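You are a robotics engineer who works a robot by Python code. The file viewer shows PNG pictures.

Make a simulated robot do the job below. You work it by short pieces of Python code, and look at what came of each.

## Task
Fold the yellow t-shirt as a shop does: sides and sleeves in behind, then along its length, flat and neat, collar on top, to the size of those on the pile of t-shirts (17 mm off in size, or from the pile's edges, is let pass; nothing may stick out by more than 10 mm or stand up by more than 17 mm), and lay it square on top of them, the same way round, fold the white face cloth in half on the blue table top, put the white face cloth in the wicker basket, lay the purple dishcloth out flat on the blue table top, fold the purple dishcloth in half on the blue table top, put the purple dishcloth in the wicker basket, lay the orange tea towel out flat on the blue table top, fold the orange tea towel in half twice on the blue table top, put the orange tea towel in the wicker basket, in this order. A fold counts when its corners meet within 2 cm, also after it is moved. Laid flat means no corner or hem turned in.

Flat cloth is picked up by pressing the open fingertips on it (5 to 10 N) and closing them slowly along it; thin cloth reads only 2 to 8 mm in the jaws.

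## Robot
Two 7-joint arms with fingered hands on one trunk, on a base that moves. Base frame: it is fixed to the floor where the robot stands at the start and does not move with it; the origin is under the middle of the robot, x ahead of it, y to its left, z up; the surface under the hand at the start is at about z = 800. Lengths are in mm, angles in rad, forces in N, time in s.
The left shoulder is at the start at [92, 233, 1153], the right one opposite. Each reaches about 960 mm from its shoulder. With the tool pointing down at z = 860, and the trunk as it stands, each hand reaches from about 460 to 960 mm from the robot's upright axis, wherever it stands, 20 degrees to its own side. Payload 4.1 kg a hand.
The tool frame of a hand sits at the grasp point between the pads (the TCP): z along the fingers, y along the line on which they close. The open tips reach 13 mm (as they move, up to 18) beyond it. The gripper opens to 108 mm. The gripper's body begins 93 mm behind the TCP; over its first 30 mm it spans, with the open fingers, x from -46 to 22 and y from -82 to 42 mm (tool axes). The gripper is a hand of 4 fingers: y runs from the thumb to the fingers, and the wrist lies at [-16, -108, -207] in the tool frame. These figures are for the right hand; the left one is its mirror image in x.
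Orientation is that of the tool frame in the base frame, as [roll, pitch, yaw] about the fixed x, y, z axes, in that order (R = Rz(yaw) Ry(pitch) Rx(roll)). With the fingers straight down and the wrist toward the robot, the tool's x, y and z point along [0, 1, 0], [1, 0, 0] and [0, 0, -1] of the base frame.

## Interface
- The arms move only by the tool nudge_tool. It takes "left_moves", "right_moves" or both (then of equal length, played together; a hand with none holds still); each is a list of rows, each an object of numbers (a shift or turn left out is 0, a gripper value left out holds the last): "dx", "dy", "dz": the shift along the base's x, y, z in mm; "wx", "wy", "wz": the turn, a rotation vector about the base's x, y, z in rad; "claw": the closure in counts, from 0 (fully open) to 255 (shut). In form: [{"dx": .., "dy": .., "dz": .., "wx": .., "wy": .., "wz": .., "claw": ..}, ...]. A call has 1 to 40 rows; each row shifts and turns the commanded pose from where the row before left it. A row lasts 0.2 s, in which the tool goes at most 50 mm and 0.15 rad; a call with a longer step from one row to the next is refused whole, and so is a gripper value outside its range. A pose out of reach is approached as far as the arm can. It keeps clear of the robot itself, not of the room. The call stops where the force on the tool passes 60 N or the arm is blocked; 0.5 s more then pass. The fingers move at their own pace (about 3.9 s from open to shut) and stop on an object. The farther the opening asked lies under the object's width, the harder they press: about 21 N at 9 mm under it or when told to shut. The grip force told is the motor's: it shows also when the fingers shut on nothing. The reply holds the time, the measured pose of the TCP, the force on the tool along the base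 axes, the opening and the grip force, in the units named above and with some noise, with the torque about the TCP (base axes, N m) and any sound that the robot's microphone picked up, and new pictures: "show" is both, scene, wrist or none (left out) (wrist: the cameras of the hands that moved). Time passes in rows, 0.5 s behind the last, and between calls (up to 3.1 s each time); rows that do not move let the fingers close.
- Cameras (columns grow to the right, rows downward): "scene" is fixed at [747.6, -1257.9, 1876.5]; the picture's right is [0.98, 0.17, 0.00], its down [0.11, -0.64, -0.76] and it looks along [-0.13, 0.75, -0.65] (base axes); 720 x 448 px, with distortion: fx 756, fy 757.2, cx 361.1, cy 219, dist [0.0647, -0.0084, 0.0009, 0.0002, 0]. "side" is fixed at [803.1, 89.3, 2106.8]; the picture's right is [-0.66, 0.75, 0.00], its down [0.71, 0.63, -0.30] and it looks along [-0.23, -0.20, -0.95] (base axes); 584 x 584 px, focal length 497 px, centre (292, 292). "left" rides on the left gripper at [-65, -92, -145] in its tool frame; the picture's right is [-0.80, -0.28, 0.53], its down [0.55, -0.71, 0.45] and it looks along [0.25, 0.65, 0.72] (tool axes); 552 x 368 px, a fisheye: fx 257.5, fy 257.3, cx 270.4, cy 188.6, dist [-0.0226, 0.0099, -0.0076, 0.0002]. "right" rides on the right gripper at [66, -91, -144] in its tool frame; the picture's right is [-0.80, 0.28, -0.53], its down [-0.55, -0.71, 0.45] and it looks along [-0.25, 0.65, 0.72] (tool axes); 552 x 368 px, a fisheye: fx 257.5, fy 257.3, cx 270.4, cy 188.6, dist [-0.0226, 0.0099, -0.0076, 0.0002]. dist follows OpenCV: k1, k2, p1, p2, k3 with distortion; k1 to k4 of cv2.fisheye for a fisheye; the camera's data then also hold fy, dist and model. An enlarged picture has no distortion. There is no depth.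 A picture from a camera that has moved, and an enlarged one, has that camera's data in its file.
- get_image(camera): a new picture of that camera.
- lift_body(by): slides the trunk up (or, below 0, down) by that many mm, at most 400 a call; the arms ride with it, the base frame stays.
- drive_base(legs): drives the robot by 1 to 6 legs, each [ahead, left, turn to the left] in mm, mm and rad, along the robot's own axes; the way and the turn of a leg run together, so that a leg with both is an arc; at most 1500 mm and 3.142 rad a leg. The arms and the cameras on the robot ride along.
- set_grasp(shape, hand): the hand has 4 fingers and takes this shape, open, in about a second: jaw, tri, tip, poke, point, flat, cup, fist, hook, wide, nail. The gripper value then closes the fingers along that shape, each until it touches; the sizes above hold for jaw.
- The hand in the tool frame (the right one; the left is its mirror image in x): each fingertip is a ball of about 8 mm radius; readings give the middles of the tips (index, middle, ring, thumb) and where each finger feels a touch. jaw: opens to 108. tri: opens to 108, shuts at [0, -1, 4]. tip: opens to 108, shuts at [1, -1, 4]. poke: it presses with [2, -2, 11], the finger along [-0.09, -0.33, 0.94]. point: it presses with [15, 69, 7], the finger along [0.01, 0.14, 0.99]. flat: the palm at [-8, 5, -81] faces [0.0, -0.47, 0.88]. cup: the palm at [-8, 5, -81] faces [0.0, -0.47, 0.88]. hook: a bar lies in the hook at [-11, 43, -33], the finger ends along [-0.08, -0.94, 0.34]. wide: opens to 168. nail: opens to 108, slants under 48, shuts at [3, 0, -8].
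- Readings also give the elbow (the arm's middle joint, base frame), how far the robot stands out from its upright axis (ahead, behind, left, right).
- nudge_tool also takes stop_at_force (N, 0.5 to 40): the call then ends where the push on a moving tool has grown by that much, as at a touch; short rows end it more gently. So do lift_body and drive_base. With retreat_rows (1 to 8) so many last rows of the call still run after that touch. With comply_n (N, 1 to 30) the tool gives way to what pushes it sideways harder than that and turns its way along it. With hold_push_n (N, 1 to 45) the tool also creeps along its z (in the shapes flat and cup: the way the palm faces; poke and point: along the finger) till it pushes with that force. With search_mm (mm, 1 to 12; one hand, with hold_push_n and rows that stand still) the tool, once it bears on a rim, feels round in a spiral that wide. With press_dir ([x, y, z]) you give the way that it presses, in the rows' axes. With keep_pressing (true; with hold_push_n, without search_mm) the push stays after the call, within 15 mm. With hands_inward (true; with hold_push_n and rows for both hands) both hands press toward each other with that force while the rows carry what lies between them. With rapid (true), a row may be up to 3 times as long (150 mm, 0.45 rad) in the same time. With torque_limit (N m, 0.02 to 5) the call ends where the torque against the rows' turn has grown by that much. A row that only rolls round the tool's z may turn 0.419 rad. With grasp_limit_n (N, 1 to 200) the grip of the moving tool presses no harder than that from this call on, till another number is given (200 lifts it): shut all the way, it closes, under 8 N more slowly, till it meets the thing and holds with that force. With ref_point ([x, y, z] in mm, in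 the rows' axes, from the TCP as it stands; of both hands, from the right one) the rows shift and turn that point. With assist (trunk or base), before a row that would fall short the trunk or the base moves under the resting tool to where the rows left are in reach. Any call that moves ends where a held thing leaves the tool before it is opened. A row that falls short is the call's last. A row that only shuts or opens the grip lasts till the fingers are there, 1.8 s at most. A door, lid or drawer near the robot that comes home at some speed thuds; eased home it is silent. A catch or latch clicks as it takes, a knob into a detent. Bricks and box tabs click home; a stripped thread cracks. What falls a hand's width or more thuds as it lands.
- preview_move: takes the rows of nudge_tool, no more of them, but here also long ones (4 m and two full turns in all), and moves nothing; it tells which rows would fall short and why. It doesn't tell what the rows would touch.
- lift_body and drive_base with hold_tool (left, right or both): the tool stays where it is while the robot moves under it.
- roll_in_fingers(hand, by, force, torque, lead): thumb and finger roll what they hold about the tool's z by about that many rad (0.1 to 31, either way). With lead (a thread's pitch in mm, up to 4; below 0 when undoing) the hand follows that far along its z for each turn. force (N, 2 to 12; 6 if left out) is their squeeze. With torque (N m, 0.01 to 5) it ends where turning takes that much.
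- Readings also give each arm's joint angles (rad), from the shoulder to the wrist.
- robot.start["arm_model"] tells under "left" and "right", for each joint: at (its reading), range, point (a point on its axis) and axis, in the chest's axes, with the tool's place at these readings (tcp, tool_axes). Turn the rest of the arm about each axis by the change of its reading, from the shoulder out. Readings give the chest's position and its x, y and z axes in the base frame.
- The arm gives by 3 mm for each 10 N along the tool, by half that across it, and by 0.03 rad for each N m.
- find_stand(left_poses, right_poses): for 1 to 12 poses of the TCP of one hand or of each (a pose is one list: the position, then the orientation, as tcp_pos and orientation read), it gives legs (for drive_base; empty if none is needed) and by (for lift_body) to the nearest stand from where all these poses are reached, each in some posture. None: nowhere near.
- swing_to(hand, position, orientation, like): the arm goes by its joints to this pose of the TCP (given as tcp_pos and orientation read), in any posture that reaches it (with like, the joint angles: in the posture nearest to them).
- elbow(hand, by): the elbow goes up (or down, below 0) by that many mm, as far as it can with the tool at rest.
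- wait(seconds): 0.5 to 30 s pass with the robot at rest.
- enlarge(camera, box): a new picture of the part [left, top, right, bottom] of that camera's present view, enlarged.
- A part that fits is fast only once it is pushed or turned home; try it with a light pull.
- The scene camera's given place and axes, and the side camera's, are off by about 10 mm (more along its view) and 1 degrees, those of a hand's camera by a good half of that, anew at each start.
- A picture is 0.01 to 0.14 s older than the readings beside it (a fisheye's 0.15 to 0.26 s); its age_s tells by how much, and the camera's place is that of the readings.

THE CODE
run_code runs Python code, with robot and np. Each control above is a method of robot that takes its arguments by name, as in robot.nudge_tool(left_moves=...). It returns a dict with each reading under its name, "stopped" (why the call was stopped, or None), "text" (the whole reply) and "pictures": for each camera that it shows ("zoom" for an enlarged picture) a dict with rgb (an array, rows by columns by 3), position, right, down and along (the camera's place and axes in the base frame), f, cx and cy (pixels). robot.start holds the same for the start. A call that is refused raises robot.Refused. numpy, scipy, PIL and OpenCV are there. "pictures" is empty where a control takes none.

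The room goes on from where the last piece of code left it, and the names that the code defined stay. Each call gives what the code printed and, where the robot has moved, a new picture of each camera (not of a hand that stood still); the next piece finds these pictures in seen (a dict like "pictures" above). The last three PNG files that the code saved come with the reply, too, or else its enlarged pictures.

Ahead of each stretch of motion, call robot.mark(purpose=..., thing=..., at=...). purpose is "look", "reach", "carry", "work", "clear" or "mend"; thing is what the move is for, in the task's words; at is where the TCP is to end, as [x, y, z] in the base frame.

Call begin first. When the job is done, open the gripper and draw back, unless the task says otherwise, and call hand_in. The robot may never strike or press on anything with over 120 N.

Request:
begin()

```text
The code runs in /workdir/runs/start0.
clock: 0.0
left_tcp_pos: [659.1, 121.5, 1144.5]
left_orientation: [-3.14, -0.002, 1.571]
left_contact_force: [0.0, 0.0, 0.0]
left_wrist_torque: [0.0, 0.0, 0.0]
left_grip_width: 107.8
left_gripper_force: 0.1
left_shape: jaw
left_fingertips: [[-8.4, 61.7, 4.7], [10.5, 61.8, 3.0], [28.3, 62.2, 0.1], [7.0, -60.9, 2.5]]
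left_joint angles: [1.518, 0.922, -0.925, 1.963, 1.197, -1.705, 1.276]
left_elbow: [418.0, 426.0, 1215.0]
right_tcp_pos: [461.5, -416.1, 1087.4]
right_orientation: [-3.142, 0.0, 1.571]
right_contact_force: [0.0, 0.0, 0.0]
right_wrist_torque: [0.0, 0.0, 0.0]
right_grip_width: 107.8
right_gripper_force: 0.1
right_shape: jaw
right_fingertips: [[8.7, 61.3, 4.5], [-9.7, 62.0, 3.4], [-27.4, 62.3, -0.4], [-7.7, -61.4, 2.0]]
right_joint angles: [0.126, 1.511, 0.431, 2.436, 1.449, -1.564, 0.869]
right_elbow: [117.0, -621.0, 1128.0]
trunk travel left (down, up): [-640.0, 300.0]
robot x, y, heading: [-0.2, 0.7, -0.002]
stands out: [740.0, 290.0, 500.0, 700.0]
chest position: [3.9, -1.3, 1133.4]
chest axes: [[1.0, 0.0001, -0.0034], [-0.0001, 1.0, 0.0012], [0.0034, -0.0012, 1.0]]
at 0 s; pictures: scene, right, left, side
```

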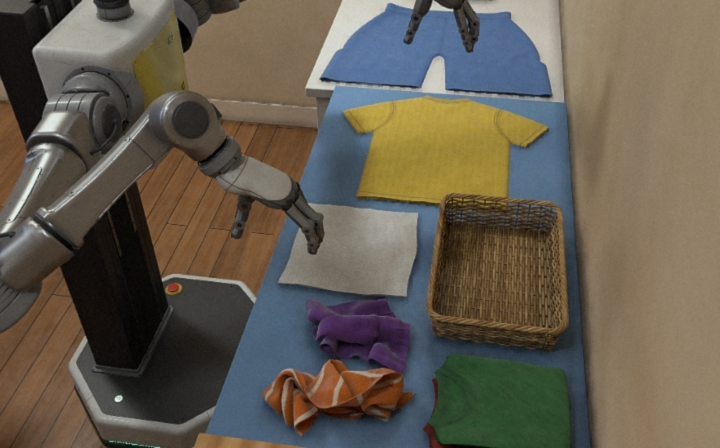

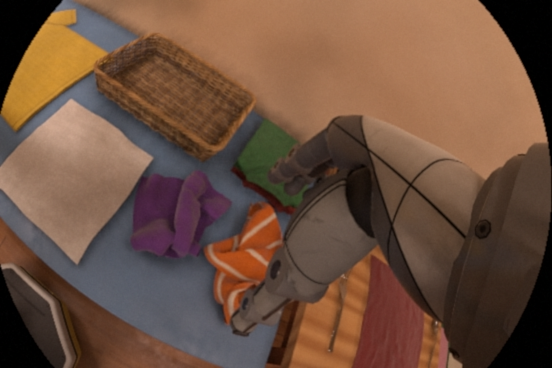

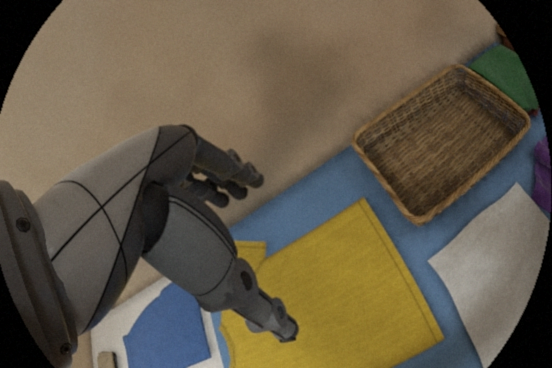

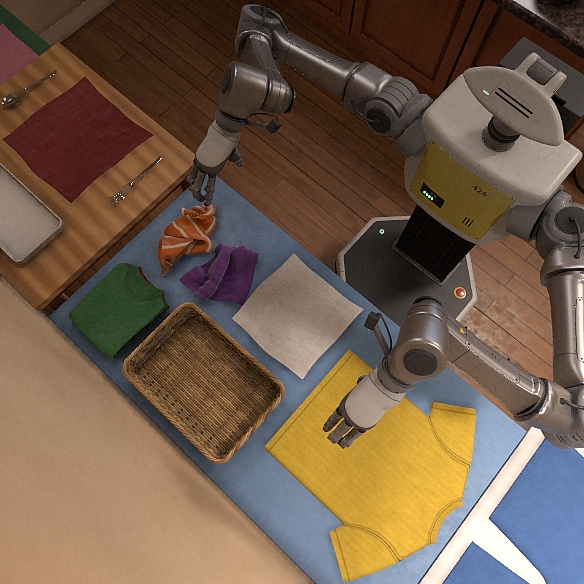

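```python
import numpy as np, cv2, json
from PIL import Image
st=robot.start
for k,v in st.items():
    if k not in('pictures','text'): print(k, v)
for c,p in st['pictures'].items():
    print(c,{k:(v if k!='rgb' else v.shape) for k,v in p.items()})
```

```text
stopped None
clock 0.0
left_tcp_pos [659.1, 121.5, 1144.5]
left_orientation [-3.14, -0.002, 1.571]
left_contact_force [0.0, 0.0, 0.0]
left_wrist_torque [0.0, 0.0, 0.0]
left_grip_width 107.8
left_gripper_force 0.1
left_shape jaw
left_fingertips [[-8.4, 61.7, 4.7], [10.5, 61.8, 3.0], [28.3, 62.2, 0.1], [7.0, -60.9, 2.5]]
left_joint angles [1.518, 0.922, -0.925, 1.963, 1.197, -1.705, 1.276]
left_elbow [418.0, 426.0, 1215.0]
right_tcp_pos [461.5, -416.1, 1087.4]
right_orientation [-3.142, 0.0, 1.571]
right_contact_force [0.0, 0.0, 0.0]
right_wrist_torque [0.0, 0.0, 0.0]
right_grip_width 107.8
right_gripper_force 0.1
right_shape jaw
right_fingertips [[8.7, 61.3, 4.5], [-9.7, 62.0, 3.4], [-27.4, 62.3, -0.4], [-7.7, -61.4, 2.0]]
right_joint angles [0.126, 1.511, 0.431, 2.436, 1.449, -1.564, 0.869]
right_elbow [117.0, -621.0, 1128.0]
trunk travel left (down, up) [-640.0, 300.0]
robot x, y, heading [-0.2, 0.7, -0.002]
stands out [740.0, 290.0, 500.0, 700.0]
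chest position [3.9, -1.3, 1133.4]
chest axes [[1.0, 0.0001, -0.0034], [-0.0001, 1.0, 0.0012], [0.0034, -0.0012, 1.0]]
arm_model {'left': {'at': [1.51791, 0.92136, -0.92468, 1.96315, 1.1973, -1.70606, 1.27531], 'range': [[-1.15192, 2.96706], [-0.40143, 2.56563], [-2.56563, 2.56563], [0.03491, 2.51327], [-2.86234, 2.86234], [-2.00713, 2.00713], [-3.00197, 3.00197]], 'point': [[66.1, 167.0, 0.3], [87.8, 234.5, 20.0], [181.0, 299.9, 35.3], [414.1, 427.4, 82.4], [459.2, 334.4, 120.5], [541.8, 140.6, 221.9], [575.2, 140.6, 178.2]], 'axis': [[0.001, -0.9557, -0.2944], [0.0497, -0.294, 0.9545], [-0.8115, -0.569, -0.1331], [0.3109, -0.2276, -0.9228], [-0.147, 0.9477, -0.2833], [-0.7608, -0.2914, -0.5799], [-0.6065, 0.0014, 0.7951]], 'slides': [False, False, False, False, False, False, False], 'tcp': [651.2, 124.1, 15.6], 'tool_axes': [[0.0007, 1.0, -0.0012], [1.0, -0.0007, 0.0059], [0.0059, -0.0012, -1.0]]}, 'right': {'at': [0.12619, 1.51093, 0.43092, 2.43613, 1.44827, -1.56347, 0.86917], 'range': [[-1.15192, 2.96706], [-0.40143, 2.56563], [-2.56563, 2.56563], [0.03491, 2.51327], [-2.86234, 2.86234], [-2.00713, 2.00713], [-3.00197, 3.00197]], 'point': [[66.1, -164.3, 0.7], [68.9, -237.9, 1.0], [74.0, -352.5, -5.4], [112.7, -619.5, -3.8], [188.7, -558.9, 48.2], [344.5, -429.2, 164.6], [377.8, -429.3, 120.9]], 'axis': [[-0.001, -0.955, 0.2966], [-0.9916, -0.0373, -0.1236], [0.0445, -0.9974, -0.0559], [-0.5243, -0.071, 0.8486], [0.5175, 0.7648, 0.3837], [0.6071, -0.6442, 0.4653], [0.6068, -0.0023, -0.7949]], 'slides': [False, False, False, False, False, False, False], 'tcp': [454.0, -413.6, -41.7], 'tool_axes': [[0.0001, 1.0, -0.0028], [1.0, -0.0001, 0.0062], [0.0062, -0.0028, -1.0]]}}
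scene {'position': array([  747.6, -1257.9,  1876.5]), 'right': array([0.9846, 0.1746, 0.    ]), 'down': array([ 0.1135, -0.64  , -0.7599]), 'along': array([-0.1327,  0.7483, -0.65  ]), 'f': 756.0, 'cx': 361.1, 'cy': 219.0, 'fy': 757.2, 'dist': array([ 0.0647, -0.0084,  0.0009,  0.0002,  0.    ]), 'model': 'radial', 'age_s': 0.069, 'rgb': (448, 720, 3)}
right {'position': array([ 370.7, -351.2, 1231.4]), 'right': array([ 0.2828, -0.798 ,  0.5321]), 'down': array([-0.7058, -0.5488, -0.4478]), 'along': array([ 0.6494, -0.2489, -0.7185]), 'f': 257.5, 'cx': 270.4, 'cy': 188.6, 'fy': 257.3, 'dist': array([-0.0226,  0.0099, -0.0076,  0.0002]), 'model': 'fisheye', 'age_s': 0.208, 'rgb': (368, 552, 3)}
left {'position': array([ 568.7,   54.6, 1288.9]), 'right': array([-0.2837, -0.7967, -0.5337]), 'down': array([-0.7054,  0.5504, -0.4467]), 'along': array([ 0.6496,  0.2497, -0.7181]), 'f': 257.5, 'cx': 270.4, 'cy': 188.6, 'fy': 257.3, 'dist': array([-0.0226,  0.0099, -0.0076,  0.0002]), 'model': 'fisheye', 'age_s': 0.184, 'rgb': (368, 552, 3)}
side {'position': array([ 803.1,   89.3, 2106.8]), 'right': array([-0.6632,  0.7484,  0.    ]), 'down': array([ 0.7133,  0.632 , -0.303 ]), 'along': array([-0.2268, -0.2009, -0.953 ]), 'f': 497.2, 'cx': 292.0, 'cy': 292.0, 'age_s': 0.113, 'rgb': (584, 584, 3)}
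at 0 s; pictures: none, as the robot has not moved
```

```python
from scipy.spatial.transform import Rotation as Rot
def proj(p,P):
    P=np.asarray(P,float); d=P-np.array(p['position'])
    X=d@np.array(p['right']);Y=d@np.array(p['down']);Z=d@np.array(p['along'])
    Z=np.where(Z<1e-3,1e-3,Z)
    x=X/Z;y=Y/Z
    m=p.get('model'); fx=p['f']; fy=p.get('fy',fx)
    if m=='radial':
        k1,k2,p1,p2,k3=p['dist']; r2=x*x+y*y; s=1+k1*r2+k2*r2**2+k3*r2**3
        x,y=x*s+2*p1*x*y+p2*(r2+2*x*x), y*s+p1*(r2+2*y*y)+2*p2*x*y
    elif m=='fisheye':
        k=p['dist']; r=np.sqrt(x*x+y*y)+1e-12; t=np.arctan(r)
        td=t*(1+k[0]*t**2+k[1]*t**4+k[2]*t**6+k[3]*t**8); x=x*td/r;y=y*td/r
    return np.stack([fx*x+p['cx'],fy*y+p['cy']],-1)
def ray(p,uv):
    u,v=uv; fx=p['f']; fy=p.get('fy',fx); m=p.get('model')
    K=np.array([[fx,0,p['cx']],[0,fy,p['cy']],[0,0,1.]])
    pt=np.array([[[u,v]]],float)
    if m=='radial': x,y=cv2.undistortPoints(pt,K,np.array(p['dist'],float))[0,0]
    elif m=='fisheye': x,y=cv2.fisheye.undistortPoints(pt,K,np.array(p['dist'],float))[0,0]
    else: x=(u-p['cx'])/fx;y=(v-p['cy'])/fy
    d=x*np.array(p['right'])+y*np.array(p['down'])+np.array(p['along'])
    return d/np.linalg.norm(d)
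def onz(p,uv,z=800):
    d=ray(p,uv);o=np.array(p['position']);return o+d*(z-o[2])/d[2]
def tri(obs):
    A=np.zeros((3,3));b=np.zeros(3)
    for p,uv in obs:
        d=ray(p,uv);M=np.eye(3)-np.outer(d,d);A+=M;b+=M@np.array(p['position'])
    X=np.linalg.solve(A,b)
    return X,[np.linalg.norm(np.cross(X-np.array(p['position']),ray(p,uv))) for p,uv in obs]
# top-down map: picture up = +x, picture left = +y
def ortho(p,x0,x1,y0,y1,z=800,s=1.0,grid=50):
    xs=x1-np.arange(int((x1-x0)*s))/s; ys=y1-np.arange(int((y1-y0)*s))/s
    X,Y=np.meshgrid(xs,ys,indexing='ij')
    uv=proj(p,np.stack([X,Y,np.full_like(X,z)],-1)).astype(np.float32)
    im=cv2.remap(np.ascontiguousarray(p['rgb']),uv[...,0],uv[...,1],cv2.INTER_CUBIC)
    if grid:
        ov=im.copy()
        for x in range(int(np.ceil(x0/grid)*grid),int(x1)+1,grid):
            r=int(round((x1-x)*s)); cv2.line(ov,(0,r),(im.shape[1],r),(255,255,255),1)
        for y in range(int(np.ceil(y0/grid)*grid),int(y1)+1,grid):
            c=int(round((y1-y)*s)); cv2.line(ov,(c,0),(c,im.shape[0]),(255,255,255),1)
        im=cv2.addWeighted(ov,0.25,im,0.75,0)
        for x in range(int(np.ceil(x0/grid)*grid),int(x1)+1,grid):
            r=int(round((x1-x)*s)); cv2.putText(im,str(x),(2,r-2),0,0.38,(255,255,255),1)
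        for y in range(int(np.ceil(y0/grid)*grid),int(y1)+1,grid*(1 if s*grid>45 else 2)):
            c=int(round((y1-y)*s)); cv2.putText(im,str(y),(c+2,12),0,0.38,(255,255,255),1)
    return im
def save(im,n): Image.fromarray(im).save(n)
P0=st['pictures']
save(ortho(P0['side'],250,1050,-700,800,s=0.9),'o_side.png')
save(ortho(P0['scene'],250,1050,-700,800,s=0.9),'o_scene.png')
```

```text
at 0 s; pictures: o_side.png, o_scene.png
```

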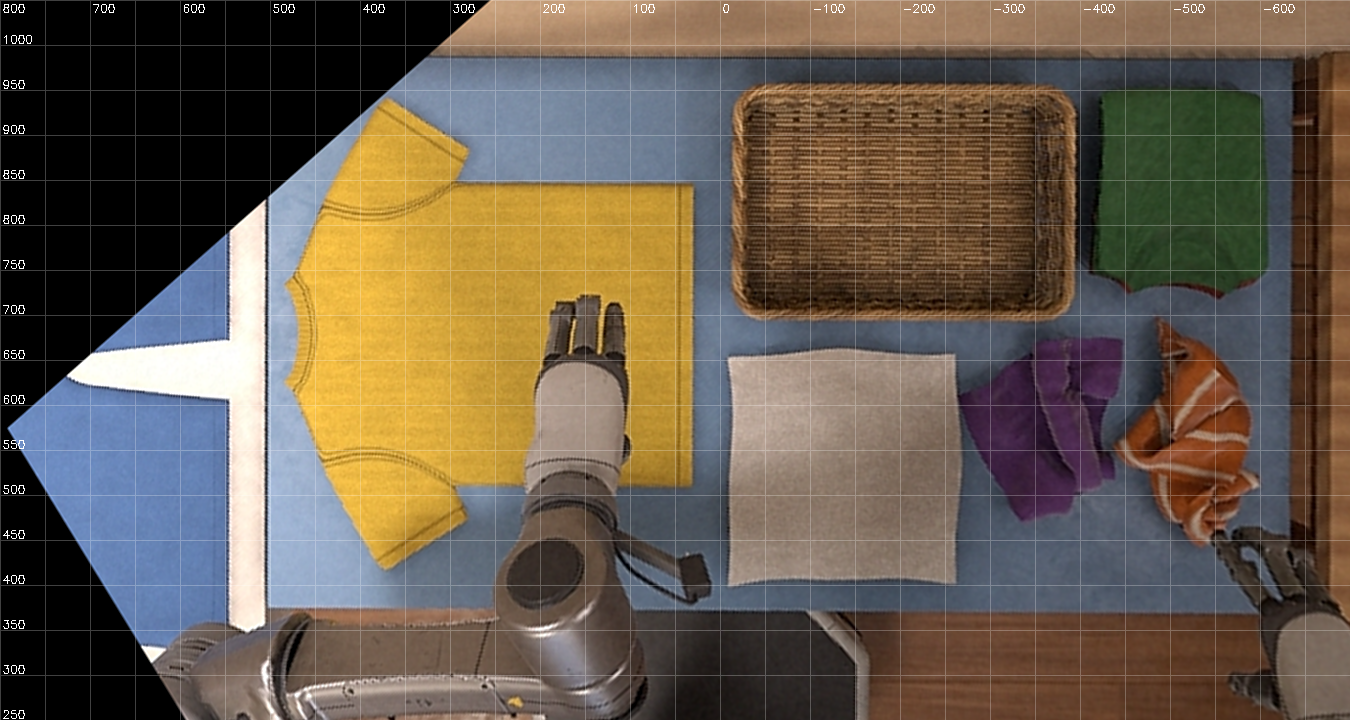

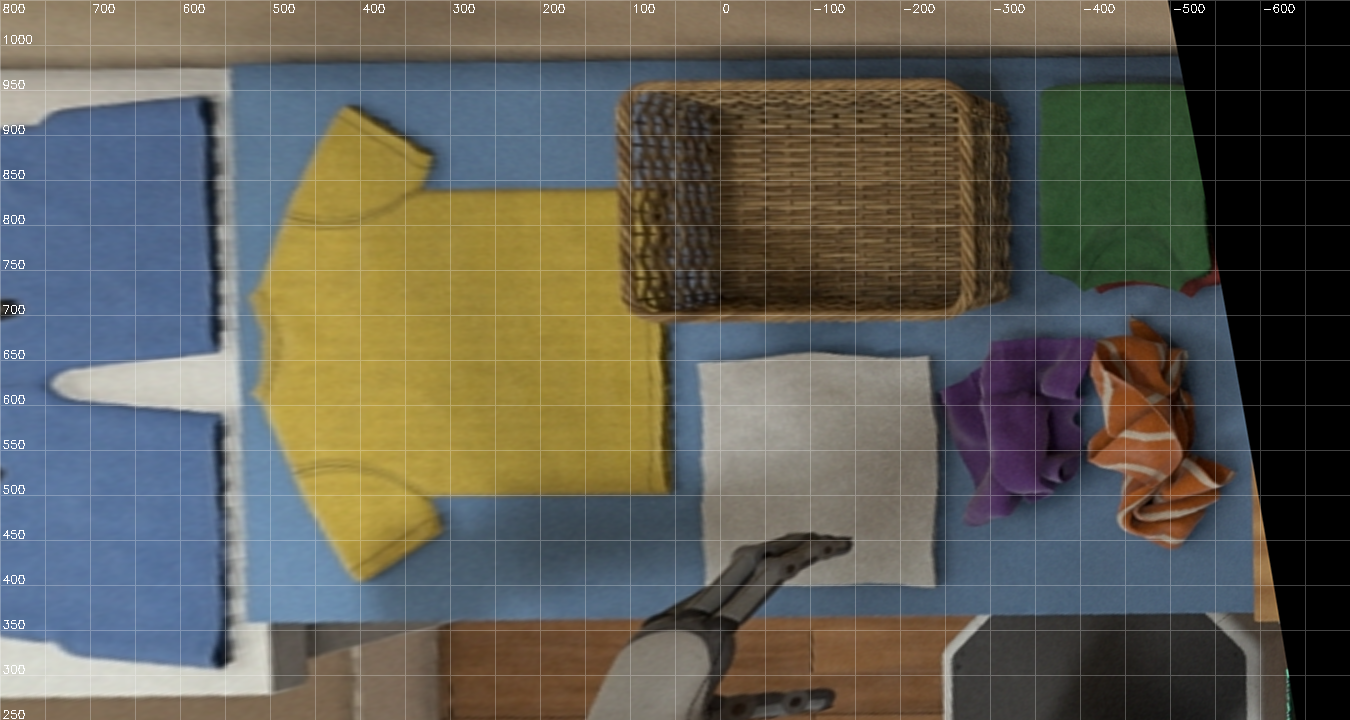

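```python
def zoom(cam,box,name=None):
    r=robot.enlarge(camera=cam,box=box); p=r['pictures']['zoom']
    if name: save(p['rgb'],name)
    return p
z1=zoom('side',[40,230,200,390],'z1.png'); print({k:(v if k!='rgb' else v.shape) for k,v in z1.items()})
z2=zoom('side',[250,330,510,584],'z2.png')
z3=zoom('scene',[400,320,600,448],'z3.png')
```

```text
{'position': array([ 803.1,   89.3, 2106.8]), 'right': array([-0.6632,  0.7484,  0.    ]), 'down': array([ 0.7133,  0.632 , -0.303 ]), 'along': array([-0.2268, -0.2009, -0.953 ]), 'f': 1814.9, 'cx': 919.8, 'cy': 226.3, 'age_s': 0.113, 'rgb': (584, 584, 3)}
at 0 s; pictures: z1.png, z2.png, z3.png
```

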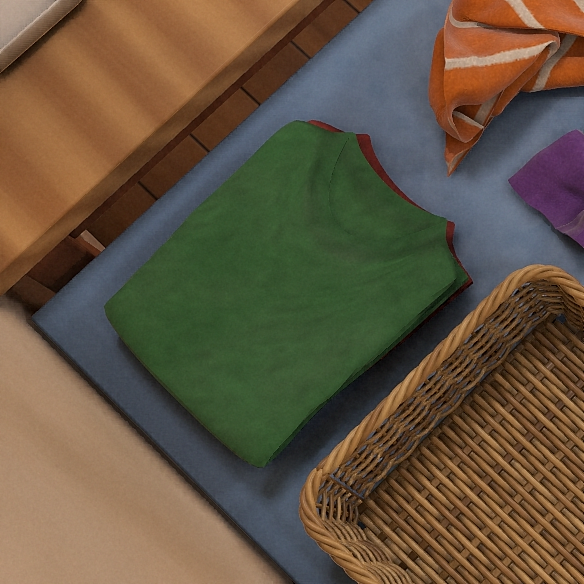

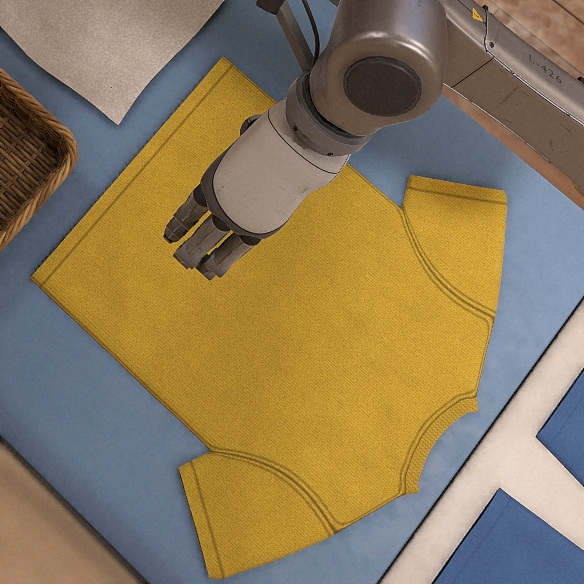

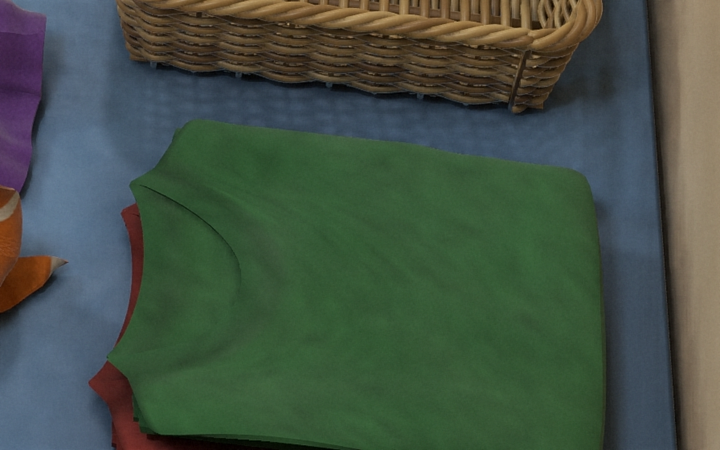

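```python
import time
CORR={}   # cam -> (R, t) correction for fixed cameras (base frame)
def fix(cam,p):
    q=dict(p)
    if cam in CORR:
        R,t=CORR[cam]
        if cam in('left','right'):
            A=np.array([p['right'],p['down'],p['along']]).T
            q['position']=np.array(p['position'])+A@t; B=A@R
            q['right'],q['down'],q['along']=B[:,0],B[:,1],B[:,2]
        else:
            q['position']=np.array(p['position'])+t
            for k in('right','down','along'): q[k]=R@np.array(p[k])
    return q
def getp(cam): return fix(cam,robot.get_image(camera=cam)['pictures'][cam])
def zoom(cam,box,name=None):
    r=robot.enlarge(camera=cam,box=[int(round(b)) for b in box]); p=fix(cam,r['pictures']['zoom'])
    if name: save(p['rgb'],name)
    return p
def drawgrid(im,x0,x1,y0,y1,s,grid):
    ov=im.copy()
    xs=range(int(np.ceil(x0/grid)*grid),int(x1)+1,grid); ys=range(int(np.ceil(y0/grid)*grid),int(y1)+1,grid)
    for x in xs:
        r=int(round((x1-x)*s)); cv2.line(ov,(0,r),(im.shape[1],r),(255,255,255),1)
    for y in ys:
        c=int(round((y1-y)*s)); cv2.line(ov,(c,0),(c,im.shape[0]),(255,255,255),1)
    im=cv2.addWeighted(ov,0.22,im,0.78,0)
    for x in xs:
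        r=int(round((x1-x)*s)); cv2.putText(im,str(x),(2,r-2),0,0.4,(255,255,255),1)
    for y in ys:
        c=int(round((y1-y)*s)); cv2.putText(im,str(y),(c+2,12),0,0.4,(255,255,255),1)
    return im
def mosaic(cam,x0,x1,y0,y1,z=800,s=1.5,grid=50,tile=300):
    base=getp(cam); H,W=base['rgb'].shape[:2]
    out=ortho(base,x0,x1,y0,y1,z,s,0)
    nx=int(np.ceil((x1-x0)/tile)); ny=int(np.ceil((y1-y0)/tile))
    xs=x1-np.arange(out.shape[0])/s; ys=y1-np.arange(out.shape[1])/s
    for ri in np.array_split(np.arange(out.shape[0]),nx):
        for ci in np.array_split(np.arange(out.shape[1]),ny):
            X,Y=np.meshgrid(xs[ri],ys[ci],indexing='ij'); Pw=np.stack([X,Y,np.full_like(X,z)],-1)
            uv=proj(base,Pw).reshape(-1,2)
            l,t=np.maximum(uv.min(0)-3,0); r,b=np.minimum(uv.max(0)+3,[W,H])
            if r-l<12 or b-t<12: continue
            try: p=zoom(cam,[l,t,r,b])
            except Exception as e: print(e); continue
            uv=proj(p,Pw).astype(np.float32); h,w=p['rgb'].shape[:2]
            im=cv2.remap(np.ascontiguousarray(p['rgb']),uv[...,0],uv[...,1],cv2.INTER_LINEAR)
            ok=(uv[...,0]>=0)&(uv[...,0]<=w-1)&(uv[...,1]>=0)&(uv[...,1]<=h-1)
            sub=out[ri[0]:ri[-1]+1,ci[0]:ci[-1]+1]; sub[ok]=im[ok]
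    return drawgrid(out,x0,x1,y0,y1,s,grid) if grid else out
t0=time.time()
save(mosaic('side',350,1000,-660,20,s=1.6),'m1.png'); print(time.time()-t0)
save(ortho(P0['left'],300,1050,-450,600,s=1.0),'m2.png')
save(ortho(P0['right'],300,1050,-700,350,s=1.0),'m3.png')
```

```text
6.810360908508301
at 0 s; pictures: m1.png, m2.png, m3.png
```

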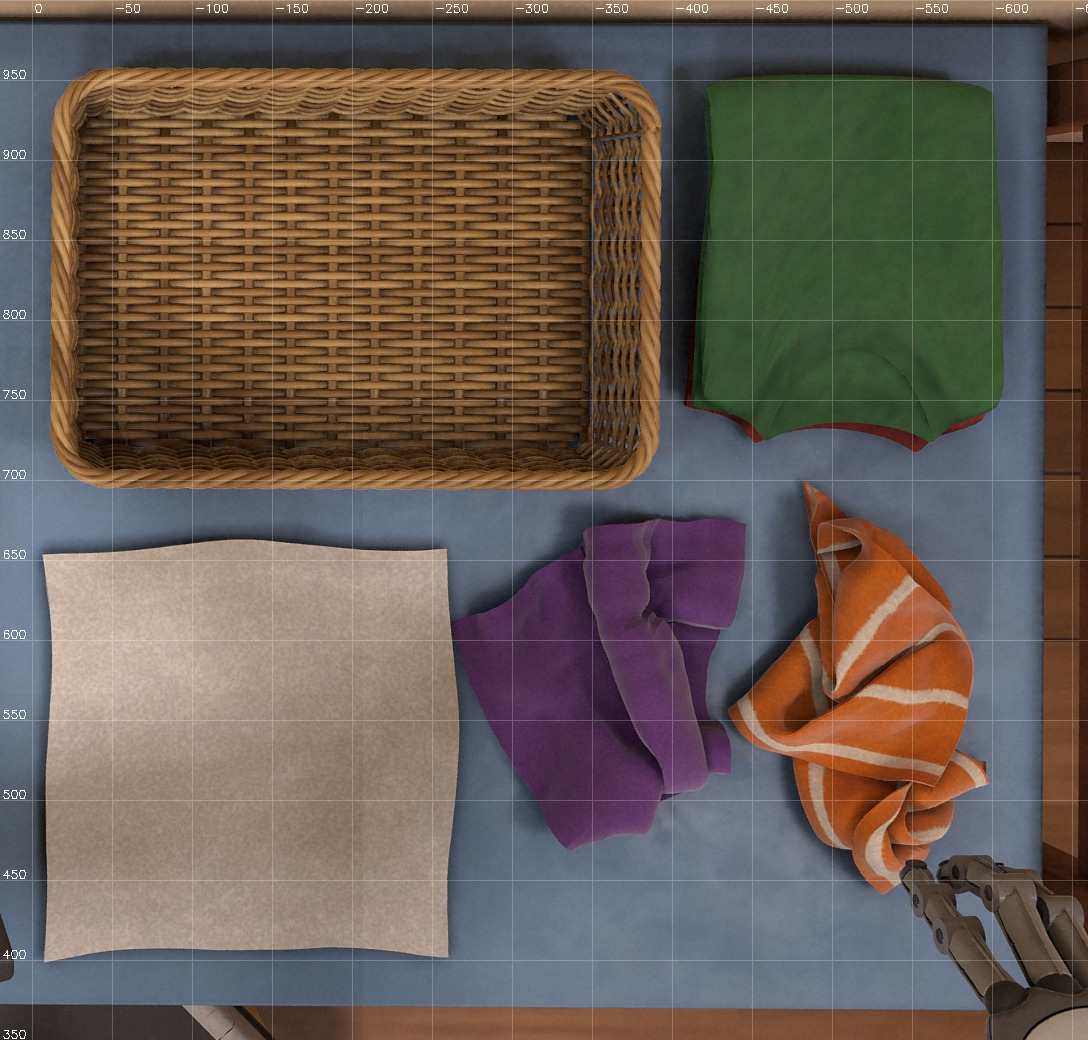

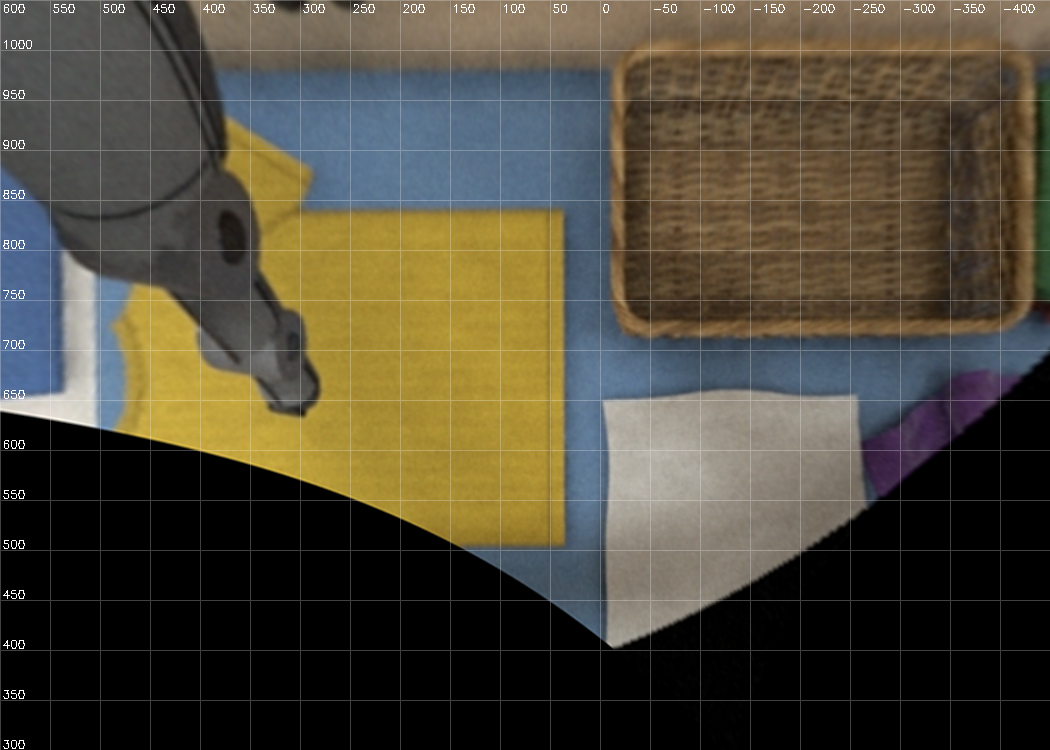

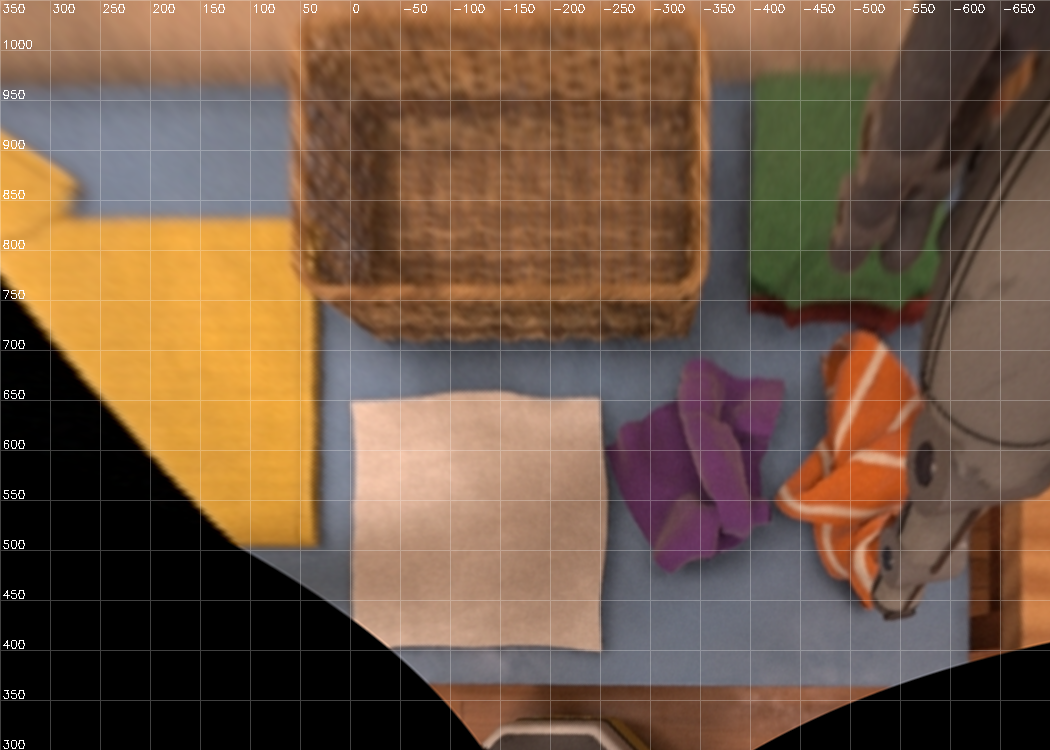

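```python
def crop(cam,x,y,z=800,h=30,s=4):
    return mosaic(cam,x-h,x+h,y-h,y+h,z,s,0)
feat={'w1':(654,-7),'w2':(657,-259),'w3':(399,-7),'w4':(402,-259),'h1':(510,31),'h2':(845,31),'s1':(418,372),'s2':(473,282),'s3':(880,281),'s4':(940,372),'c1':(624,482),'c2':(734,482),'t1':(985,-634),'t2':(370,-631)}
off={'side':(0,0),'scene':(-6,33),'left':(-3,4),'right':(-4,5)}
sheets={}
for cam in off:
    ims=[]
    for k,(x,y) in feat.items():
        try: im=crop(cam,x+off[cam][0],y+off[cam][1],h=25,s=3.6)
        except Exception as e: im=np.zeros((180,180,3),np.uint8)
        im=im.copy(); 
        for g in range(0,180,18):
            cv2.line(im,(g,0),(g,4),(255,255,255),1); cv2.line(im,(0,g),(4,g),(255,255,255),1)
        cv2.drawMarker(im,(90,90),(255,0,0),0,10,1); cv2.putText(im,cam+' '+k,(8,18),0,0.45,(255,255,255),1); ims.append(im)
    sheets[cam]=np.vstack([np.hstack(ims[:7]),np.hstack(ims[7:])])
save(np.vstack([sheets['side'],sheets['scene']]),'s1.png');save(np.vstack([sheets['left'],sheets['right']]),'s2.png')
```

```text
at 0 s; pictures: s1.png, s2.png
```

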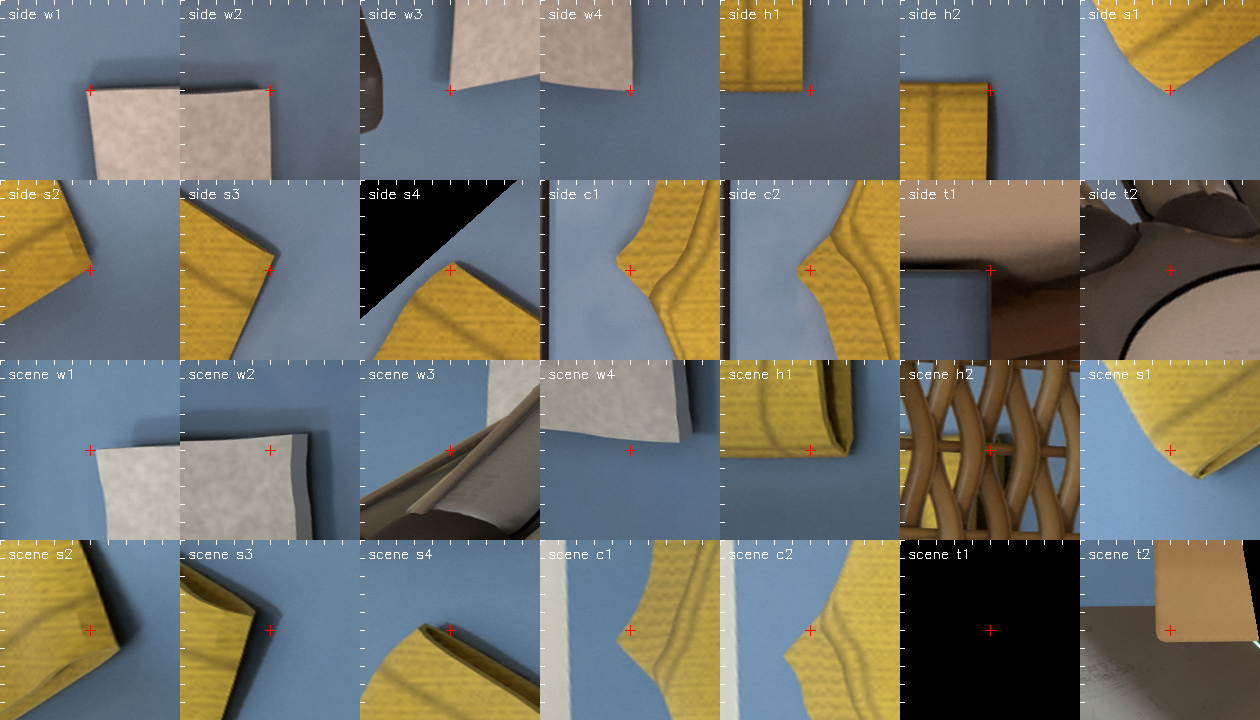

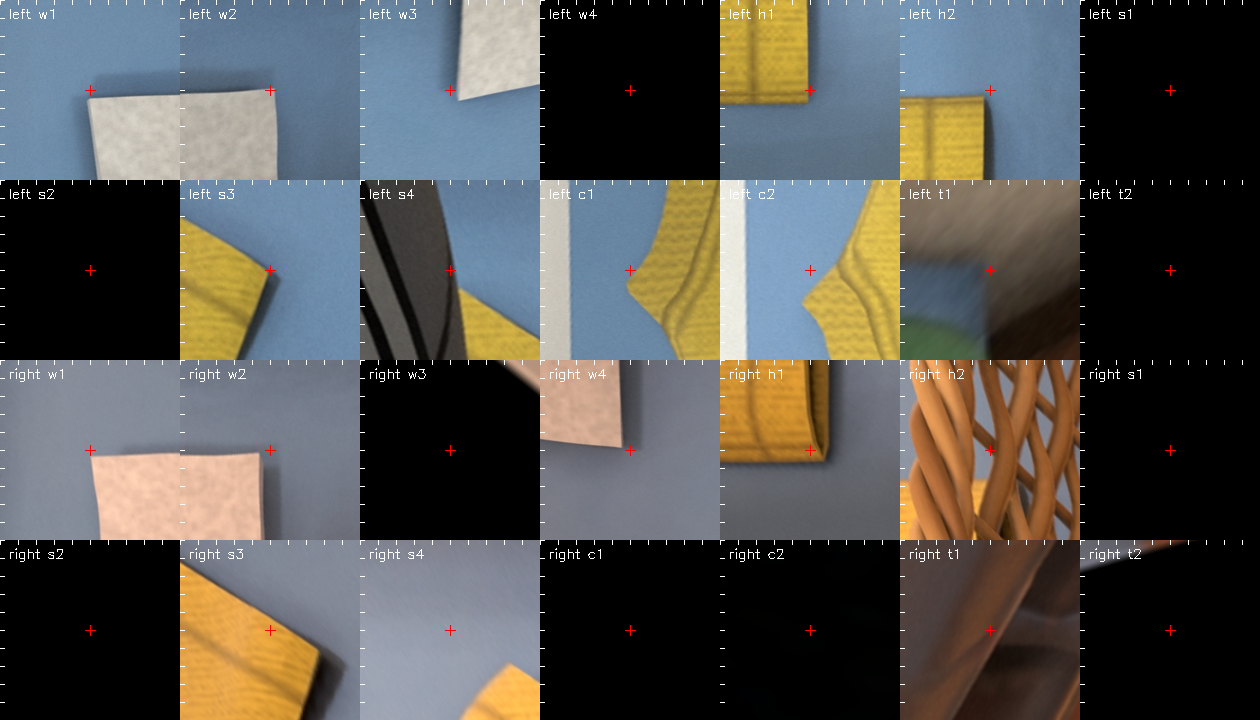

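```python
from scipy.optimize import least_squares
picks={'side':dict(w1=(87,90),w2=(90,89),w3=(92,91),w4=(92,91),h1=(83,91),h2=(88,83),s1=(91,92),s2=(93,83),s3=(95,77),s4=(95,82),c1=(76,81),c2=(77,92),t1=(91,90)),
'scene':dict(w1=(96,90),w2=(112,74),w4=(140,83),h1=(120,96),s1=(119,118),s2=(119,109),s3=(74,73),s4=(65,84),c1=(76,101),c2=(64,116)),
'left':dict(w1=(90,98),w2=(94,90),w3=(99,100),h1=(88,102),h2=(84,96),s3=(90,92),c1=(86,106),c2=(81,122),t1=(85,83)),
'right':dict(w1=(91,97),w2=(79,93),w4=(82,87),h1=(104,101),s3=(139,111),s4=(150,124))}
OBS=[]  # (cam, raw pose dict, ray in camera axes, feature name or known point, sigma mm)
def axes(p): return np.array([p['right'],p['down'],p['along']]).T
for cam,d in picks.items():
    p={k:v for k,v in P0[cam].items() if k!='rgb'}
    for k,(u,v) in d.items():
        W=np.array([feat[k][0]+off[cam][0]-(v-90)/3.6,feat[k][1]+off[cam][1]-(u-90)/3.6,800])
        r=np.linalg.solve(axes(p),W-p['position']); OBS.append((cam,p,r/np.linalg.norm(r),k,0.7))
CAMS=['side','scene','left','right']; ZT=[800,4.0]
dzf={k:(3 if k[0]=='w' else 0 if k[0]=='t' else 3) for k in feat}
def ba():
    names=sorted({o[3] for o in OBS if isinstance(o[3],str)})
    def unpack(x):
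        C={c:(Rot.from_rotvec(x[6*i:6*i+3]).as_matrix(),x[6*i+3:6*i+6]) for i,c in enumerate(CAMS)}
        F={n:x[25+3*i:28+3*i] for i,n in enumerate(names)}; return C,x[24],F
    def res(x):
        C,zt,F=unpack(x); out=[]
        for cam,p,r,k,sg in OBS:
            R,t=C[cam]; A=axes(p)
            if cam in('left','right'): o=p['position']+A@t; d=A@R@r
            else: o=p['position']+t; d=R@A@r
            X=F[k] if isinstance(k,str) else k
            d=d/np.linalg.norm(d); out+=list(np.cross(X-o,d)/sg)
        for i,c in enumerate(CAMS):
            k=1 if i<2 else 0.55
            out+=list(x[6*i:6*i+3]/(0.011*k))+list(x[6*i+3:6*i+6]/(8*k))
        out.append((zt-ZT[0])/ZT[1])
        for n in names:
            if n in dzf: out.append((F[n][2]-zt-dzf[n])/1.5)
        return np.array(out)
    x0=np.r_[np.zeros(24),800,np.ravel([[*feat[n],803] for n in names])]
    s=least_squares(res,x0,x_scale='jac'); C,zt,F=unpack(s.x)
    print('cost',s.cost,'zt',zt)
    for c in C: print(c,np.round(Rot.from_matrix(C[c][0]).as_rotvec(),4),np.round(C[c][1],1))
    return C,zt,F
C,zt,F=ba(); CORR.update(C)
for n in F: print(n,np.round(F[n],1))
def Rm(o): return Rot.from_euler('xyz',o).as_matrix()
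def tips(r,h): return np.array(r[h+'_tcp_pos'])+np.array(r[h+'_fingertips'])@Rm(r[h+'_orientation']).T
def tipview(cam,r,h,half=25):
    b=getp(cam); T=tips(r,h); c=proj(b,T.mean(0)); hh=max(half,np.abs(proj(b,T)-c).max()+10)
    H,W=b['rgb'].shape[:2]
    p=zoom(cam,[max(0,c[0]-hh),max(0,c[1]-hh),min(W,c[0]+hh),min(H,c[1]+hh)]); im=p['rgb'].copy()
    for t in T:
        uv=proj(p,t); rad=8*p['f']/((t-p['position'])@p['along']); cv2.circle(im,tuple(int(round(a)) for a in uv),int(round(rad)),(0,255,0),1)
    return im,p
def hcat(ims,H=450): return np.hstack([cv2.resize(i,(int(i.shape[1]*H/i.shape[0]),H)) for i in ims])
TV={(c,h):tipview(c,st,h) for c in('side','scene') for h in('left','right')}
save(np.hstack([TV['side','left'][0],TV['side','right'][0]]),'s1.png'); save(hcat([TV['scene','left'][0],TV['scene','right'][0]],448),'s2.png')
print([v[0].shape for v in TV.values()])
```

```text
cost 13.857593987929695 zt 798.6085886445198
side [0.0072 0.0025 0.0038] [-2.9  0.1 -1.3]
scene [-0.0015  0.0104 -0.0088] [ -1.2  -0.9 -11.6]
left [-0.0017 -0.0009  0.0063] [-3.6 -0.   1.4]
right [ 0.0062 -0.0077  0.0022] [ 4.6 -0.  -3. ]
c1 [619.1 494.9 800.9]
c2 [725.  495.1 801.1]
h1 [503.9  41.4 800.1]
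h2 [840.7  41.4 801.2]
s1 [410.  379.8 801.1]
s2 [467.1 289.4 801. ]
s3 [877.4 289.2 801.9]
s4 [934.9 380.2 801.8]
t1 [ 980.7 -621.1  798.6]
w1 [648.7   3.1 803.6]
w2 [ 653.2 -248.2  802.8]
w3 [3.938e+02 7.000e-01 8.016e+02]
w4 [ 398.3 -250.2  802. ]
[(584, 584, 3), (584, 584, 3), (450, 720, 3), (450, 720, 3)]
at 0 s; pictures: s1.png, s2.png
```

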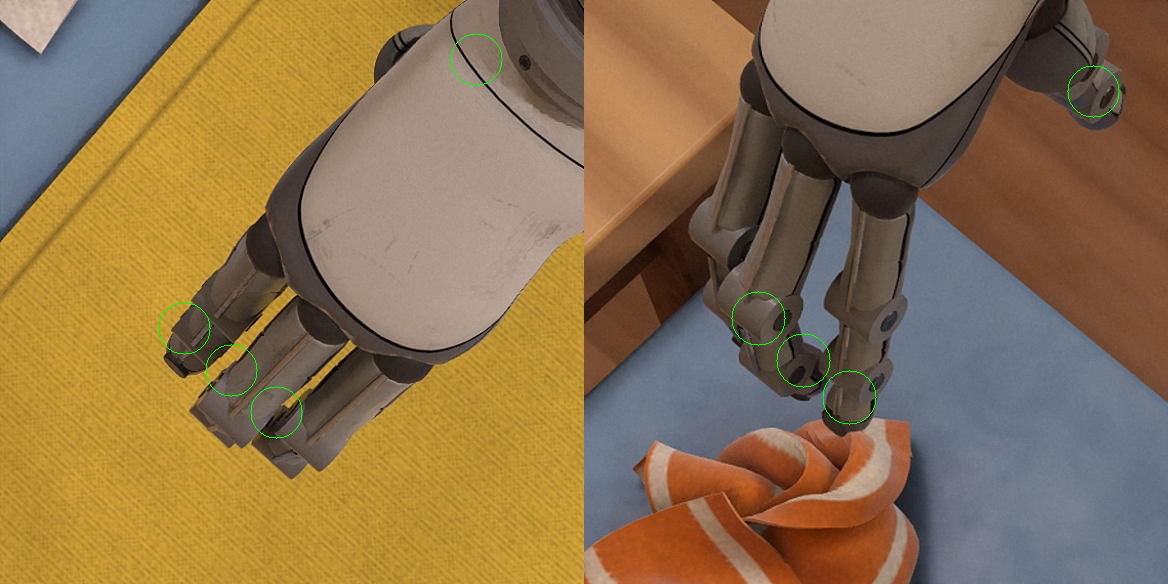

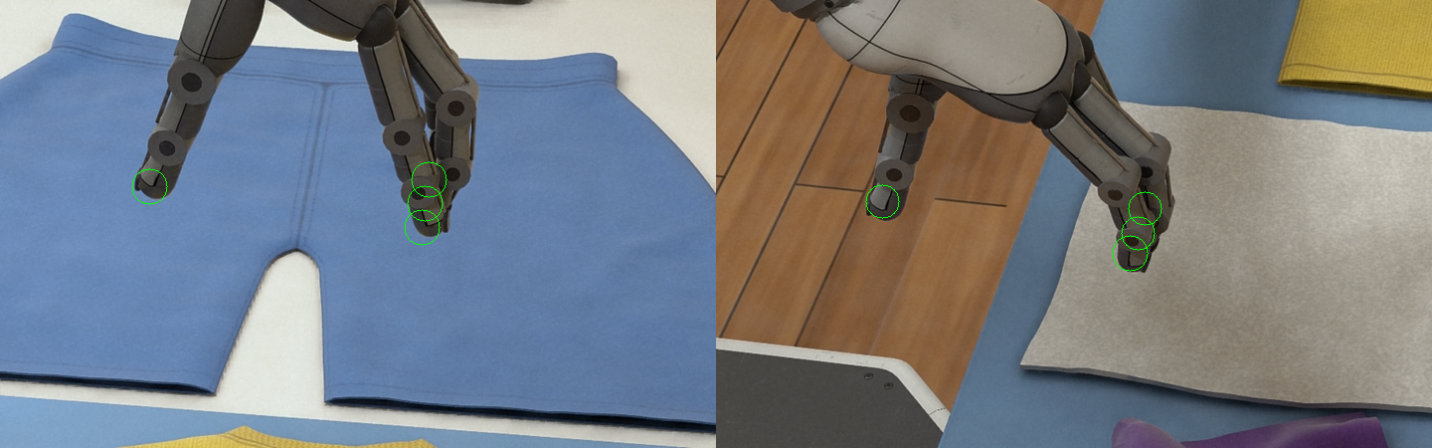

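```python
def zoomat(cam,P,halfmm,name=None):
    b=getp(cam); P=np.array(P,float); c=proj(b,P); H,W=b['rgb'].shape[:2]
    hh=halfmm*b['f']/np.linalg.norm(P-b['position']); hx=hh*max(1,W/H) if cam!='side' else hh
    l=np.clip(c[0]-hx,0,max(0,W-2*hx)); t=np.clip(c[1]-hh,0,max(0,H-2*hh))
    return zoom(cam,[l,t,min(W,l+2*hx),min(H,t+2*hh)],name)
a=mosaic('side',690,990,-630,-350,z=830,s=2.5); b=mosaic('scene',690,990,-630,-350,z=830,s=2.5)
save(np.hstack([a,b]),'s1.png')
zr=zoomat('right',[780,-480,820],130,'s2.png')
zs=zoomat('scene',[760,-500,820],70,'s3.png')
```

```text
at 0 s; pictures: s1.png, s2.png, s3.png
```

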